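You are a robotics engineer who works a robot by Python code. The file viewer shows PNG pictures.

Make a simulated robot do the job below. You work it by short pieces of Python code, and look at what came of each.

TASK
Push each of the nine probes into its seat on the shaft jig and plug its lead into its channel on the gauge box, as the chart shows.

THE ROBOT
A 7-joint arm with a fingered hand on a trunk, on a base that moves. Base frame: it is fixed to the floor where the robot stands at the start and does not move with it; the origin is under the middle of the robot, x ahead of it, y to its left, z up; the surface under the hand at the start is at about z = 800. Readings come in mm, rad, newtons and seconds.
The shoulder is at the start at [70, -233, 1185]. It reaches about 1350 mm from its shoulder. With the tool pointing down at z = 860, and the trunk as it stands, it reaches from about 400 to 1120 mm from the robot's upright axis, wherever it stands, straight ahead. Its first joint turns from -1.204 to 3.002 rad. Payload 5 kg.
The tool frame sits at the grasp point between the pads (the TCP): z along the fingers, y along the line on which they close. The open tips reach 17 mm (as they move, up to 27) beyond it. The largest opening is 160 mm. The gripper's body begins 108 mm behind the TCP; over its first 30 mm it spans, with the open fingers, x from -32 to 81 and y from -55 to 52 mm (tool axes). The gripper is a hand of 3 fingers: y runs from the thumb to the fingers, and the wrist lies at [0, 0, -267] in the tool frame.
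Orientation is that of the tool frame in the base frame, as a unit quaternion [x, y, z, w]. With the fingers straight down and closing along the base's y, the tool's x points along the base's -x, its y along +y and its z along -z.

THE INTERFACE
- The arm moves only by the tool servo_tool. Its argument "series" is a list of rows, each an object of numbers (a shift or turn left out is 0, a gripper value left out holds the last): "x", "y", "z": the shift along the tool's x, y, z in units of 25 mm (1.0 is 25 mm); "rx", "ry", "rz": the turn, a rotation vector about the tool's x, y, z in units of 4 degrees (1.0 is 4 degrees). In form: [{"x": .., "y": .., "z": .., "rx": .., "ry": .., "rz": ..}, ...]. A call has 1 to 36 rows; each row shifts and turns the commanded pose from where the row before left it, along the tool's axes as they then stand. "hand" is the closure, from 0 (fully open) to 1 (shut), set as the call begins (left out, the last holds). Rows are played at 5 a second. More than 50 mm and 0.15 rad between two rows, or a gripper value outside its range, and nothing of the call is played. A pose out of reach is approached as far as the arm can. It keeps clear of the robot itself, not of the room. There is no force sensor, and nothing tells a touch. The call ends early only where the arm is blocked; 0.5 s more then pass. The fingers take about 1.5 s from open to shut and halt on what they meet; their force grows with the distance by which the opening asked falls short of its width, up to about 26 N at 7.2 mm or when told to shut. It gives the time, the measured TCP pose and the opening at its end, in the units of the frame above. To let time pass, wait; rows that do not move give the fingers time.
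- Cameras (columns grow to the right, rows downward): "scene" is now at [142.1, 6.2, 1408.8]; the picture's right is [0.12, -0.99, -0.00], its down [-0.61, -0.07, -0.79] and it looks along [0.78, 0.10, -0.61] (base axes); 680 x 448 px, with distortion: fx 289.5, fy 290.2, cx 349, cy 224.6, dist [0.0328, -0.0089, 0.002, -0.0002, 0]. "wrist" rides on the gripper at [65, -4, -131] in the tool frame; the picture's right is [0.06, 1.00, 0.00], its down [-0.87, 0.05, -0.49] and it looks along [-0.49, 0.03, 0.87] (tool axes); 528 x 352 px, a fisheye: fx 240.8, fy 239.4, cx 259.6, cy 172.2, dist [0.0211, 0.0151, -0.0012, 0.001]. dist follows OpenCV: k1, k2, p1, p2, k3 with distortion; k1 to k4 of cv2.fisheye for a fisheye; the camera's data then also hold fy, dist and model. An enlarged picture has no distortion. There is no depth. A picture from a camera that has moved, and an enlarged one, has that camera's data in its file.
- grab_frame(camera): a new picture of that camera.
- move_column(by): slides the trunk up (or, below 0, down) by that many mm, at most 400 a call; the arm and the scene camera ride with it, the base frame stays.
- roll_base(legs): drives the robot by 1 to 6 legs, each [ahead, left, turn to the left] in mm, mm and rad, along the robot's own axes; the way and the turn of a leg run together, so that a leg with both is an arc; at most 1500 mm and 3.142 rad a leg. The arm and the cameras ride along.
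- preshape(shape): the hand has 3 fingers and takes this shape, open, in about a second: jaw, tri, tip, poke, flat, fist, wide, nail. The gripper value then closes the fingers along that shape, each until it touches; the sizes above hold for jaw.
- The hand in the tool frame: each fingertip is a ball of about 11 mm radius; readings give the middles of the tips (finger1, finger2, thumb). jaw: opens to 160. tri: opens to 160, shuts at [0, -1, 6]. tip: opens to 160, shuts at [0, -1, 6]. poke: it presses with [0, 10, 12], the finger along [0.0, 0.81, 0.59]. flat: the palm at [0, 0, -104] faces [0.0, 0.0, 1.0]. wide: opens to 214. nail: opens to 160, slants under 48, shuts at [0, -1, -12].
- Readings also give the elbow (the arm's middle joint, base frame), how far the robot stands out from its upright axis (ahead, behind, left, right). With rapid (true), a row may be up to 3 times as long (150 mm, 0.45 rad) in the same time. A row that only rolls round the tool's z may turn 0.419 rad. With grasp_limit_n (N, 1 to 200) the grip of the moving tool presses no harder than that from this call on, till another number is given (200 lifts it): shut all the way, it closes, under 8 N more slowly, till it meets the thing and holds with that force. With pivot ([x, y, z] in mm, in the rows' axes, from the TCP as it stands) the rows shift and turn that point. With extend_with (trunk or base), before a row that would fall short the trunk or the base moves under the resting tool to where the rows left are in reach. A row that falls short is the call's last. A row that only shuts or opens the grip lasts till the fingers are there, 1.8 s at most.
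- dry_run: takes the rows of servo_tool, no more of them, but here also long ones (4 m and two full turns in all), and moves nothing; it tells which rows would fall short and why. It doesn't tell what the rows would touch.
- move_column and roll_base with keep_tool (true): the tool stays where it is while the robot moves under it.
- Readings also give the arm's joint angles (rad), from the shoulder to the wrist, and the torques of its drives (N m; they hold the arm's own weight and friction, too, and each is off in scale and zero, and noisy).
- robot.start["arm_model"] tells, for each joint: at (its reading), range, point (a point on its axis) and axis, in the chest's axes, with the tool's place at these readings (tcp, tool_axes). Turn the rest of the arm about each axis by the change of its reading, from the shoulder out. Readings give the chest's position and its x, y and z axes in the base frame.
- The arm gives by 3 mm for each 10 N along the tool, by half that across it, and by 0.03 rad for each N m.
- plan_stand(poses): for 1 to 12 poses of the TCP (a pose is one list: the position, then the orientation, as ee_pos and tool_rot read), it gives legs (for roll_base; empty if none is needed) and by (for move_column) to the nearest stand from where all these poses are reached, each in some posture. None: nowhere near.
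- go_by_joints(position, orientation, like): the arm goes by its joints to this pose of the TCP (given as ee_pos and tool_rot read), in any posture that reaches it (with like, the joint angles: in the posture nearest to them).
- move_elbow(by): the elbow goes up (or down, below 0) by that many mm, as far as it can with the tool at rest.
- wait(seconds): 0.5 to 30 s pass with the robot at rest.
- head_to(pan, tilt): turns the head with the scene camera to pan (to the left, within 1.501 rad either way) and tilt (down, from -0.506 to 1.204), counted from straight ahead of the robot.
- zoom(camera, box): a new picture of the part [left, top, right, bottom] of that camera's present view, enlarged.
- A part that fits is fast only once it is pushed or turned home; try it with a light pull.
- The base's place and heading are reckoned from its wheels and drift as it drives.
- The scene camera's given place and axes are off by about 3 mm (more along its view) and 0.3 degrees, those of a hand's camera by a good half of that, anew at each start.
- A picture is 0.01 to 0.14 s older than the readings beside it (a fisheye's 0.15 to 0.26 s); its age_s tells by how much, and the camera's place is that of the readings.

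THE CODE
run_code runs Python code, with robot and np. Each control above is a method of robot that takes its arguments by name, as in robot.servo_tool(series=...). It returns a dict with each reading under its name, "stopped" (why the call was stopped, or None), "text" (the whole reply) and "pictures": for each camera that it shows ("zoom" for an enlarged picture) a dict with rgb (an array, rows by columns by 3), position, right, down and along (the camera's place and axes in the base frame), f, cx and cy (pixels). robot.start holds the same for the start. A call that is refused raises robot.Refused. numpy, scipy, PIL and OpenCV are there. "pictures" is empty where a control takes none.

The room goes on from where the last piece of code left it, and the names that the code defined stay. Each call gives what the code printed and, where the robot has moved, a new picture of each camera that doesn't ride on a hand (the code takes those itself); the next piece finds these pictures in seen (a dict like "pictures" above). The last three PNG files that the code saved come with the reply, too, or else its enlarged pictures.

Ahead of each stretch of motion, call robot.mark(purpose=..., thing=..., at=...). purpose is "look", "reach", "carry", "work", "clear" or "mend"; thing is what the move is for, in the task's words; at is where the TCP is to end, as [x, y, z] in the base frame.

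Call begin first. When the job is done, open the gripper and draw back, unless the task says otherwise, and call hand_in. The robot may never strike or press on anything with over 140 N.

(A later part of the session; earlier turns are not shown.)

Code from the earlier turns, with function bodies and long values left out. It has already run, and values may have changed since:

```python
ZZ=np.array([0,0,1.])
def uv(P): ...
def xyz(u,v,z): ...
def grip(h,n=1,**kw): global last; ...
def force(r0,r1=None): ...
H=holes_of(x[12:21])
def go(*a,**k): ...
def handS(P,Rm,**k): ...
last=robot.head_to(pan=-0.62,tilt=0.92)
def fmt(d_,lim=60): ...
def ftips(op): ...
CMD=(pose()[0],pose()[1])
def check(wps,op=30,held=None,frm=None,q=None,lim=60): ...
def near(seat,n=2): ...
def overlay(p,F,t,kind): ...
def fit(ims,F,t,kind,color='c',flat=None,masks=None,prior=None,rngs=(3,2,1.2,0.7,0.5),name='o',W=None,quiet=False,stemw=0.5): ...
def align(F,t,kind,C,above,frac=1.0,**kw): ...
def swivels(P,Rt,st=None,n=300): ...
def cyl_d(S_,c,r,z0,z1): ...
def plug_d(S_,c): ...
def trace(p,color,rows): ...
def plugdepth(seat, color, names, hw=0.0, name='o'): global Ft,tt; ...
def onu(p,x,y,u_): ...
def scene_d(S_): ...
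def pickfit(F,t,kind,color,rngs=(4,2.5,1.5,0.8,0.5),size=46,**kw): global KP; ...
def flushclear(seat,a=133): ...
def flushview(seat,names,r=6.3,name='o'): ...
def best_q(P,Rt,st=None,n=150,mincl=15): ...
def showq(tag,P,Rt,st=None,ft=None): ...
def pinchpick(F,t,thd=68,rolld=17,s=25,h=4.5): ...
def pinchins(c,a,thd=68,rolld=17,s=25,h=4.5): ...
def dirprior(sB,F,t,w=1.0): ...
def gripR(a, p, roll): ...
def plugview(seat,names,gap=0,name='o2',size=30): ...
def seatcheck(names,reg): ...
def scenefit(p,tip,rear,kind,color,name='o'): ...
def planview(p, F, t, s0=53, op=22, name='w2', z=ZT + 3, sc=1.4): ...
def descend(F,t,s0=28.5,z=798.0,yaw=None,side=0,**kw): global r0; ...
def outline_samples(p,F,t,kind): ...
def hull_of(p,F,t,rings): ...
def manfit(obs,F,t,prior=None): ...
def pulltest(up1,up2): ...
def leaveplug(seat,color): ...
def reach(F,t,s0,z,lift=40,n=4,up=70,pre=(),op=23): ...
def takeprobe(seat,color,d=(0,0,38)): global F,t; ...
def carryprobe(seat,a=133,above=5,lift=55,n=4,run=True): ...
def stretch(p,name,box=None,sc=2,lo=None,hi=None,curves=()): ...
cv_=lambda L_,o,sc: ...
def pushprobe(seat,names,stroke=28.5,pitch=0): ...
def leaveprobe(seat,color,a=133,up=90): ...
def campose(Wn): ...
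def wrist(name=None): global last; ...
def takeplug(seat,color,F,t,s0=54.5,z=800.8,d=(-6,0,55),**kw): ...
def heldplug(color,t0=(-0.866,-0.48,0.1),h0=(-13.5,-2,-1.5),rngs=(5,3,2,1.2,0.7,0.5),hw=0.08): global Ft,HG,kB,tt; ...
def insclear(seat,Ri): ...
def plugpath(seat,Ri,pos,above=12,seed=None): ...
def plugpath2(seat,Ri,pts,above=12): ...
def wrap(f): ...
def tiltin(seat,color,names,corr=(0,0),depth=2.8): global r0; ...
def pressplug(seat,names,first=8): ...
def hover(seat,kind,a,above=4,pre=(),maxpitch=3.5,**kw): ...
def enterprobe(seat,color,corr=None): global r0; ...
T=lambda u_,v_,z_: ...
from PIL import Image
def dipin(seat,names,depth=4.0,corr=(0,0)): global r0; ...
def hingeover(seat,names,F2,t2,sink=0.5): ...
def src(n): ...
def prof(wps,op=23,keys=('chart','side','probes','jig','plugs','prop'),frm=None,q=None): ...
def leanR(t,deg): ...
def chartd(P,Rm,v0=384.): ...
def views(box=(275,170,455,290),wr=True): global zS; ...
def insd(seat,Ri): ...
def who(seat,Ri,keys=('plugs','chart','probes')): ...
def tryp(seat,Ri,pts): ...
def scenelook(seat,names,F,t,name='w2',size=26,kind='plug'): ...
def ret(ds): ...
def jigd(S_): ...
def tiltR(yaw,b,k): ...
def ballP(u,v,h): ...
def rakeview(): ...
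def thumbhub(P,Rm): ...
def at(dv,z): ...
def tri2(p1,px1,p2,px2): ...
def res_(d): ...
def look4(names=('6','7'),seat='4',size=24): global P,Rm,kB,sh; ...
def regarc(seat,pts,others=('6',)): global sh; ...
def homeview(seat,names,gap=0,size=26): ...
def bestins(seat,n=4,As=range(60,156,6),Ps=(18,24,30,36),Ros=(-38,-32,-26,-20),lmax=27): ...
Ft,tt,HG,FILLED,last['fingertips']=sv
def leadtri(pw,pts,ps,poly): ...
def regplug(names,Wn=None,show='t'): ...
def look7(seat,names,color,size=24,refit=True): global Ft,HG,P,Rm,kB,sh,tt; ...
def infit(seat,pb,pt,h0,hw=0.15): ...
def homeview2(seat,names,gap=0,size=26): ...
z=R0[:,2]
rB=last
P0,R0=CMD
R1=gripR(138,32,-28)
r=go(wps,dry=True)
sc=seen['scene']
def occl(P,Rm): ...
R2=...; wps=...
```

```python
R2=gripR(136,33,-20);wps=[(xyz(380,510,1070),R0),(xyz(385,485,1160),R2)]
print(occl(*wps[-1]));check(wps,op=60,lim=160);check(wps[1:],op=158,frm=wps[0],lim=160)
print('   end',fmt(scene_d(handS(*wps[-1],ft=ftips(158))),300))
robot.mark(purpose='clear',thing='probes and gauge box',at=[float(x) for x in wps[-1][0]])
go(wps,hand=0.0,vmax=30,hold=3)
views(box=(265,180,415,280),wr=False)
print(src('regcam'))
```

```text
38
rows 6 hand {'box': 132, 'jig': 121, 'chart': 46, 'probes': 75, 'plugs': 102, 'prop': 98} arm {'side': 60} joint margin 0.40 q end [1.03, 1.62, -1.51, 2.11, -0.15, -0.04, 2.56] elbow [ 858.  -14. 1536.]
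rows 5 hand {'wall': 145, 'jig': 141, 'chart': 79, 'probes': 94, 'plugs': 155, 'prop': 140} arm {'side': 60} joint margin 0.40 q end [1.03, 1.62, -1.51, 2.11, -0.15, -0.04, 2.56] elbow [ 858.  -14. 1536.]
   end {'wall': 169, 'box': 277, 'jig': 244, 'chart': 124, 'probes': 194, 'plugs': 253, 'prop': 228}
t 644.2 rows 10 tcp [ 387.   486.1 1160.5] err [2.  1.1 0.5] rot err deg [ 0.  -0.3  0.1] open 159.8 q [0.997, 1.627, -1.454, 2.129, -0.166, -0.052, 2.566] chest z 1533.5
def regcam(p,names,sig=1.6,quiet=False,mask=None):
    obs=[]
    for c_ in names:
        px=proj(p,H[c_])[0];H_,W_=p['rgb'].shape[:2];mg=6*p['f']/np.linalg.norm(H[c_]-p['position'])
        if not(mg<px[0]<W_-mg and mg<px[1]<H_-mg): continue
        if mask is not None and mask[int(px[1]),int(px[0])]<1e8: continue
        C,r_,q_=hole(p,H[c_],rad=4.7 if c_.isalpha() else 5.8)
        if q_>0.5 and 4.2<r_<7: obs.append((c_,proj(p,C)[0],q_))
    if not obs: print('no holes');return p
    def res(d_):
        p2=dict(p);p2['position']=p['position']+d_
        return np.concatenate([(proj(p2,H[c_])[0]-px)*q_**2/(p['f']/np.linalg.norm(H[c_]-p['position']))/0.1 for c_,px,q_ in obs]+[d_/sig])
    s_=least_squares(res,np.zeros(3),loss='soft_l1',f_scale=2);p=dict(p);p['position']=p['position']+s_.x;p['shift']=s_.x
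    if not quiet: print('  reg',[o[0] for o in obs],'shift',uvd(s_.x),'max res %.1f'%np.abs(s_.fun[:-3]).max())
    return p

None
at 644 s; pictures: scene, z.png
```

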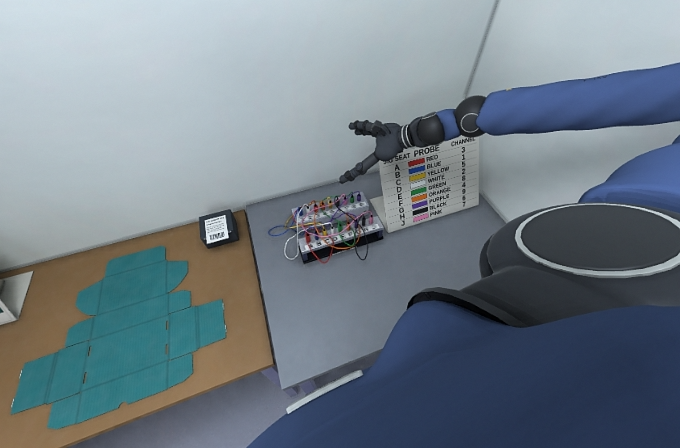

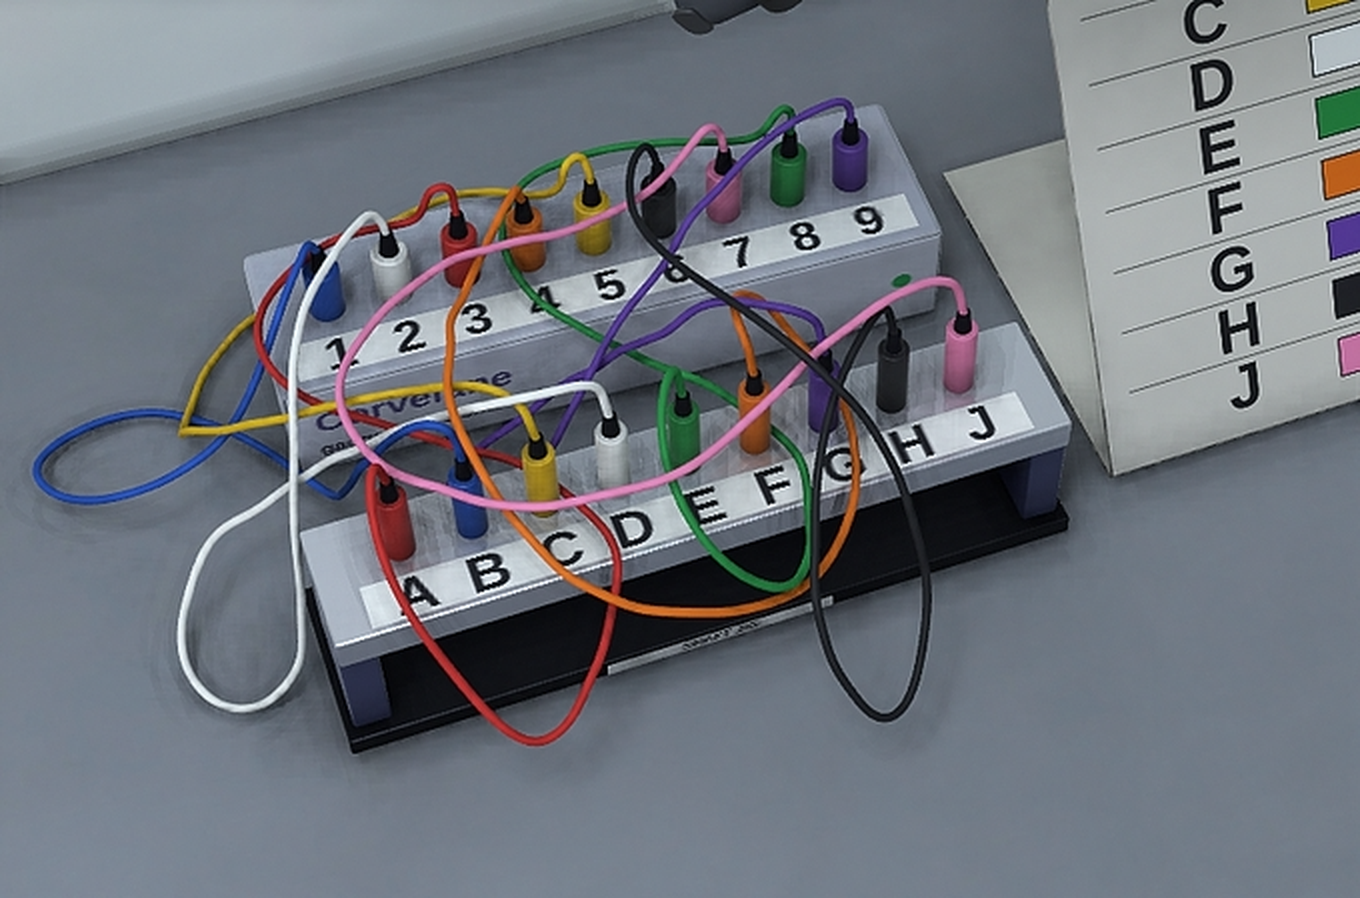

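```python
seatcheck(list('123456789'),[])
im1=np.array(Image.open('o.png'))
seatcheck(list('ABCDEFGHJ'),[])
im2=np.array(Image.open('o.png'))
Image.fromarray(np.concatenate([im1,im2],0)).resize((1890,540),Image.LANCZOS).save('o.png')
z=robot.zoom(camera='scene',box=[365,130,500,235])['pictures']['zoom'];Image.fromarray(z['rgb']).save('z.png')
```

```text
no holes
1 blue F-hole [0.2 0.  0.2] lean [-0.7  0. ]
2 white F-hole [ 0.3 -0.   0.3] lean [-0.5  0. ]
3 red F-hole [ 0.6  0.  -0.3] lean [-1.4  0.2]
4 orange F-hole [ 0.2  0.  -0.3] lean [0.6 0.1]
5 yellow F-hole [ 0.2  0.  -0.4] lean [-0.7  0.2]
6 black F-hole [-0.3  0.  -1.1] lean [-2.2  0.1]
7 pink F-hole [ 0.2  0.  -0.5] lean [-1.3  0.1]
8 green F-hole [ 0.4  0.  -0.1] lean [-0.7  0.1]
9 purple F-hole [ 0.1  0.  -0.4] lean [1.1 0. ]
no holes
A red F-hole [ 0.1  0.  -0.5] lean [-0.1  0.2]
B blue F-hole [ 0.2  0.  -0.2] lean [0.3 0.2]
C yellow F-hole [ 0.1 -0.  -0.2] lean [0.  0.1]
D white F-hole [-0.2 -0.  -0.3] lean [-0.  0.]
E green F-hole [ 0.   0.  -0.4] lean [-0.1  0.1]
F orange F-hole [ 0.1 -0.  -0.2] lean [0.4 0.1]
G purple F-hole [ 0.   0.  -0.1] lean [0. 0.]
H black F-hole [-0.1 -0.  -0.2] lean [ 0.1 -0.1]
J pink F-hole [-0.1 -0.  -0.1] lean [0.4 0. ]
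at 644 s; pictures: t.png, o.png, z.png
```

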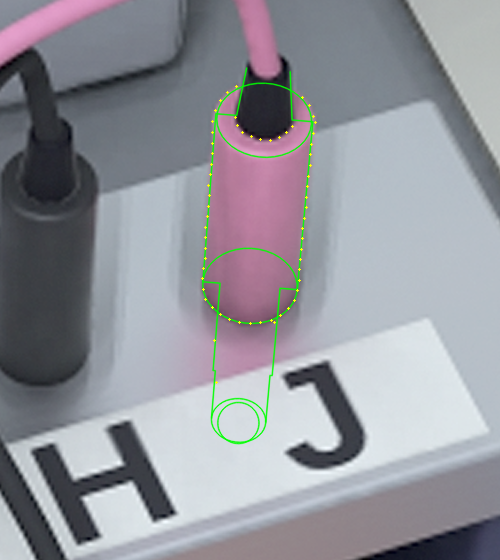

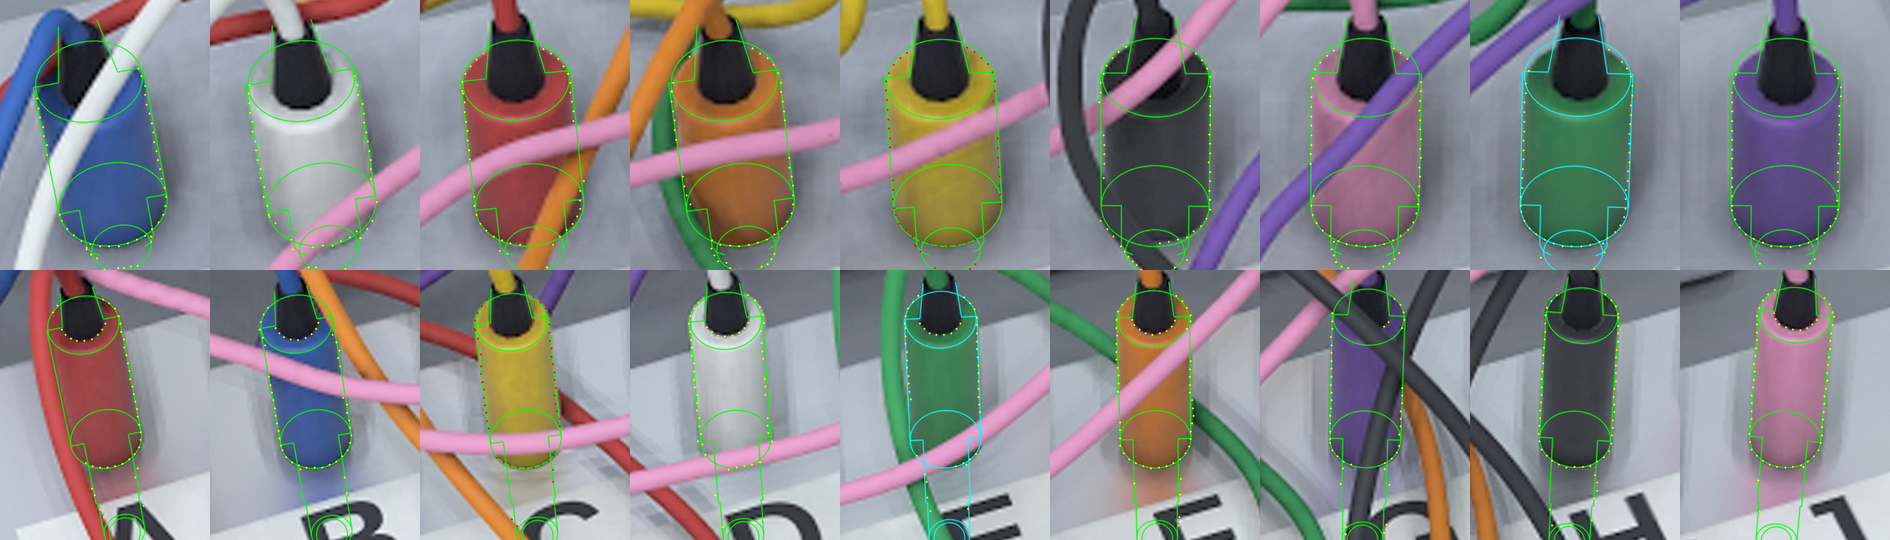

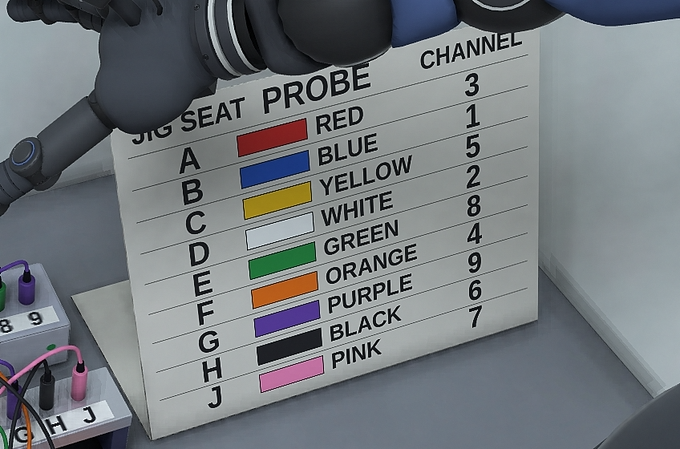

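Request:
hand_in()

```text
Handed in.
```

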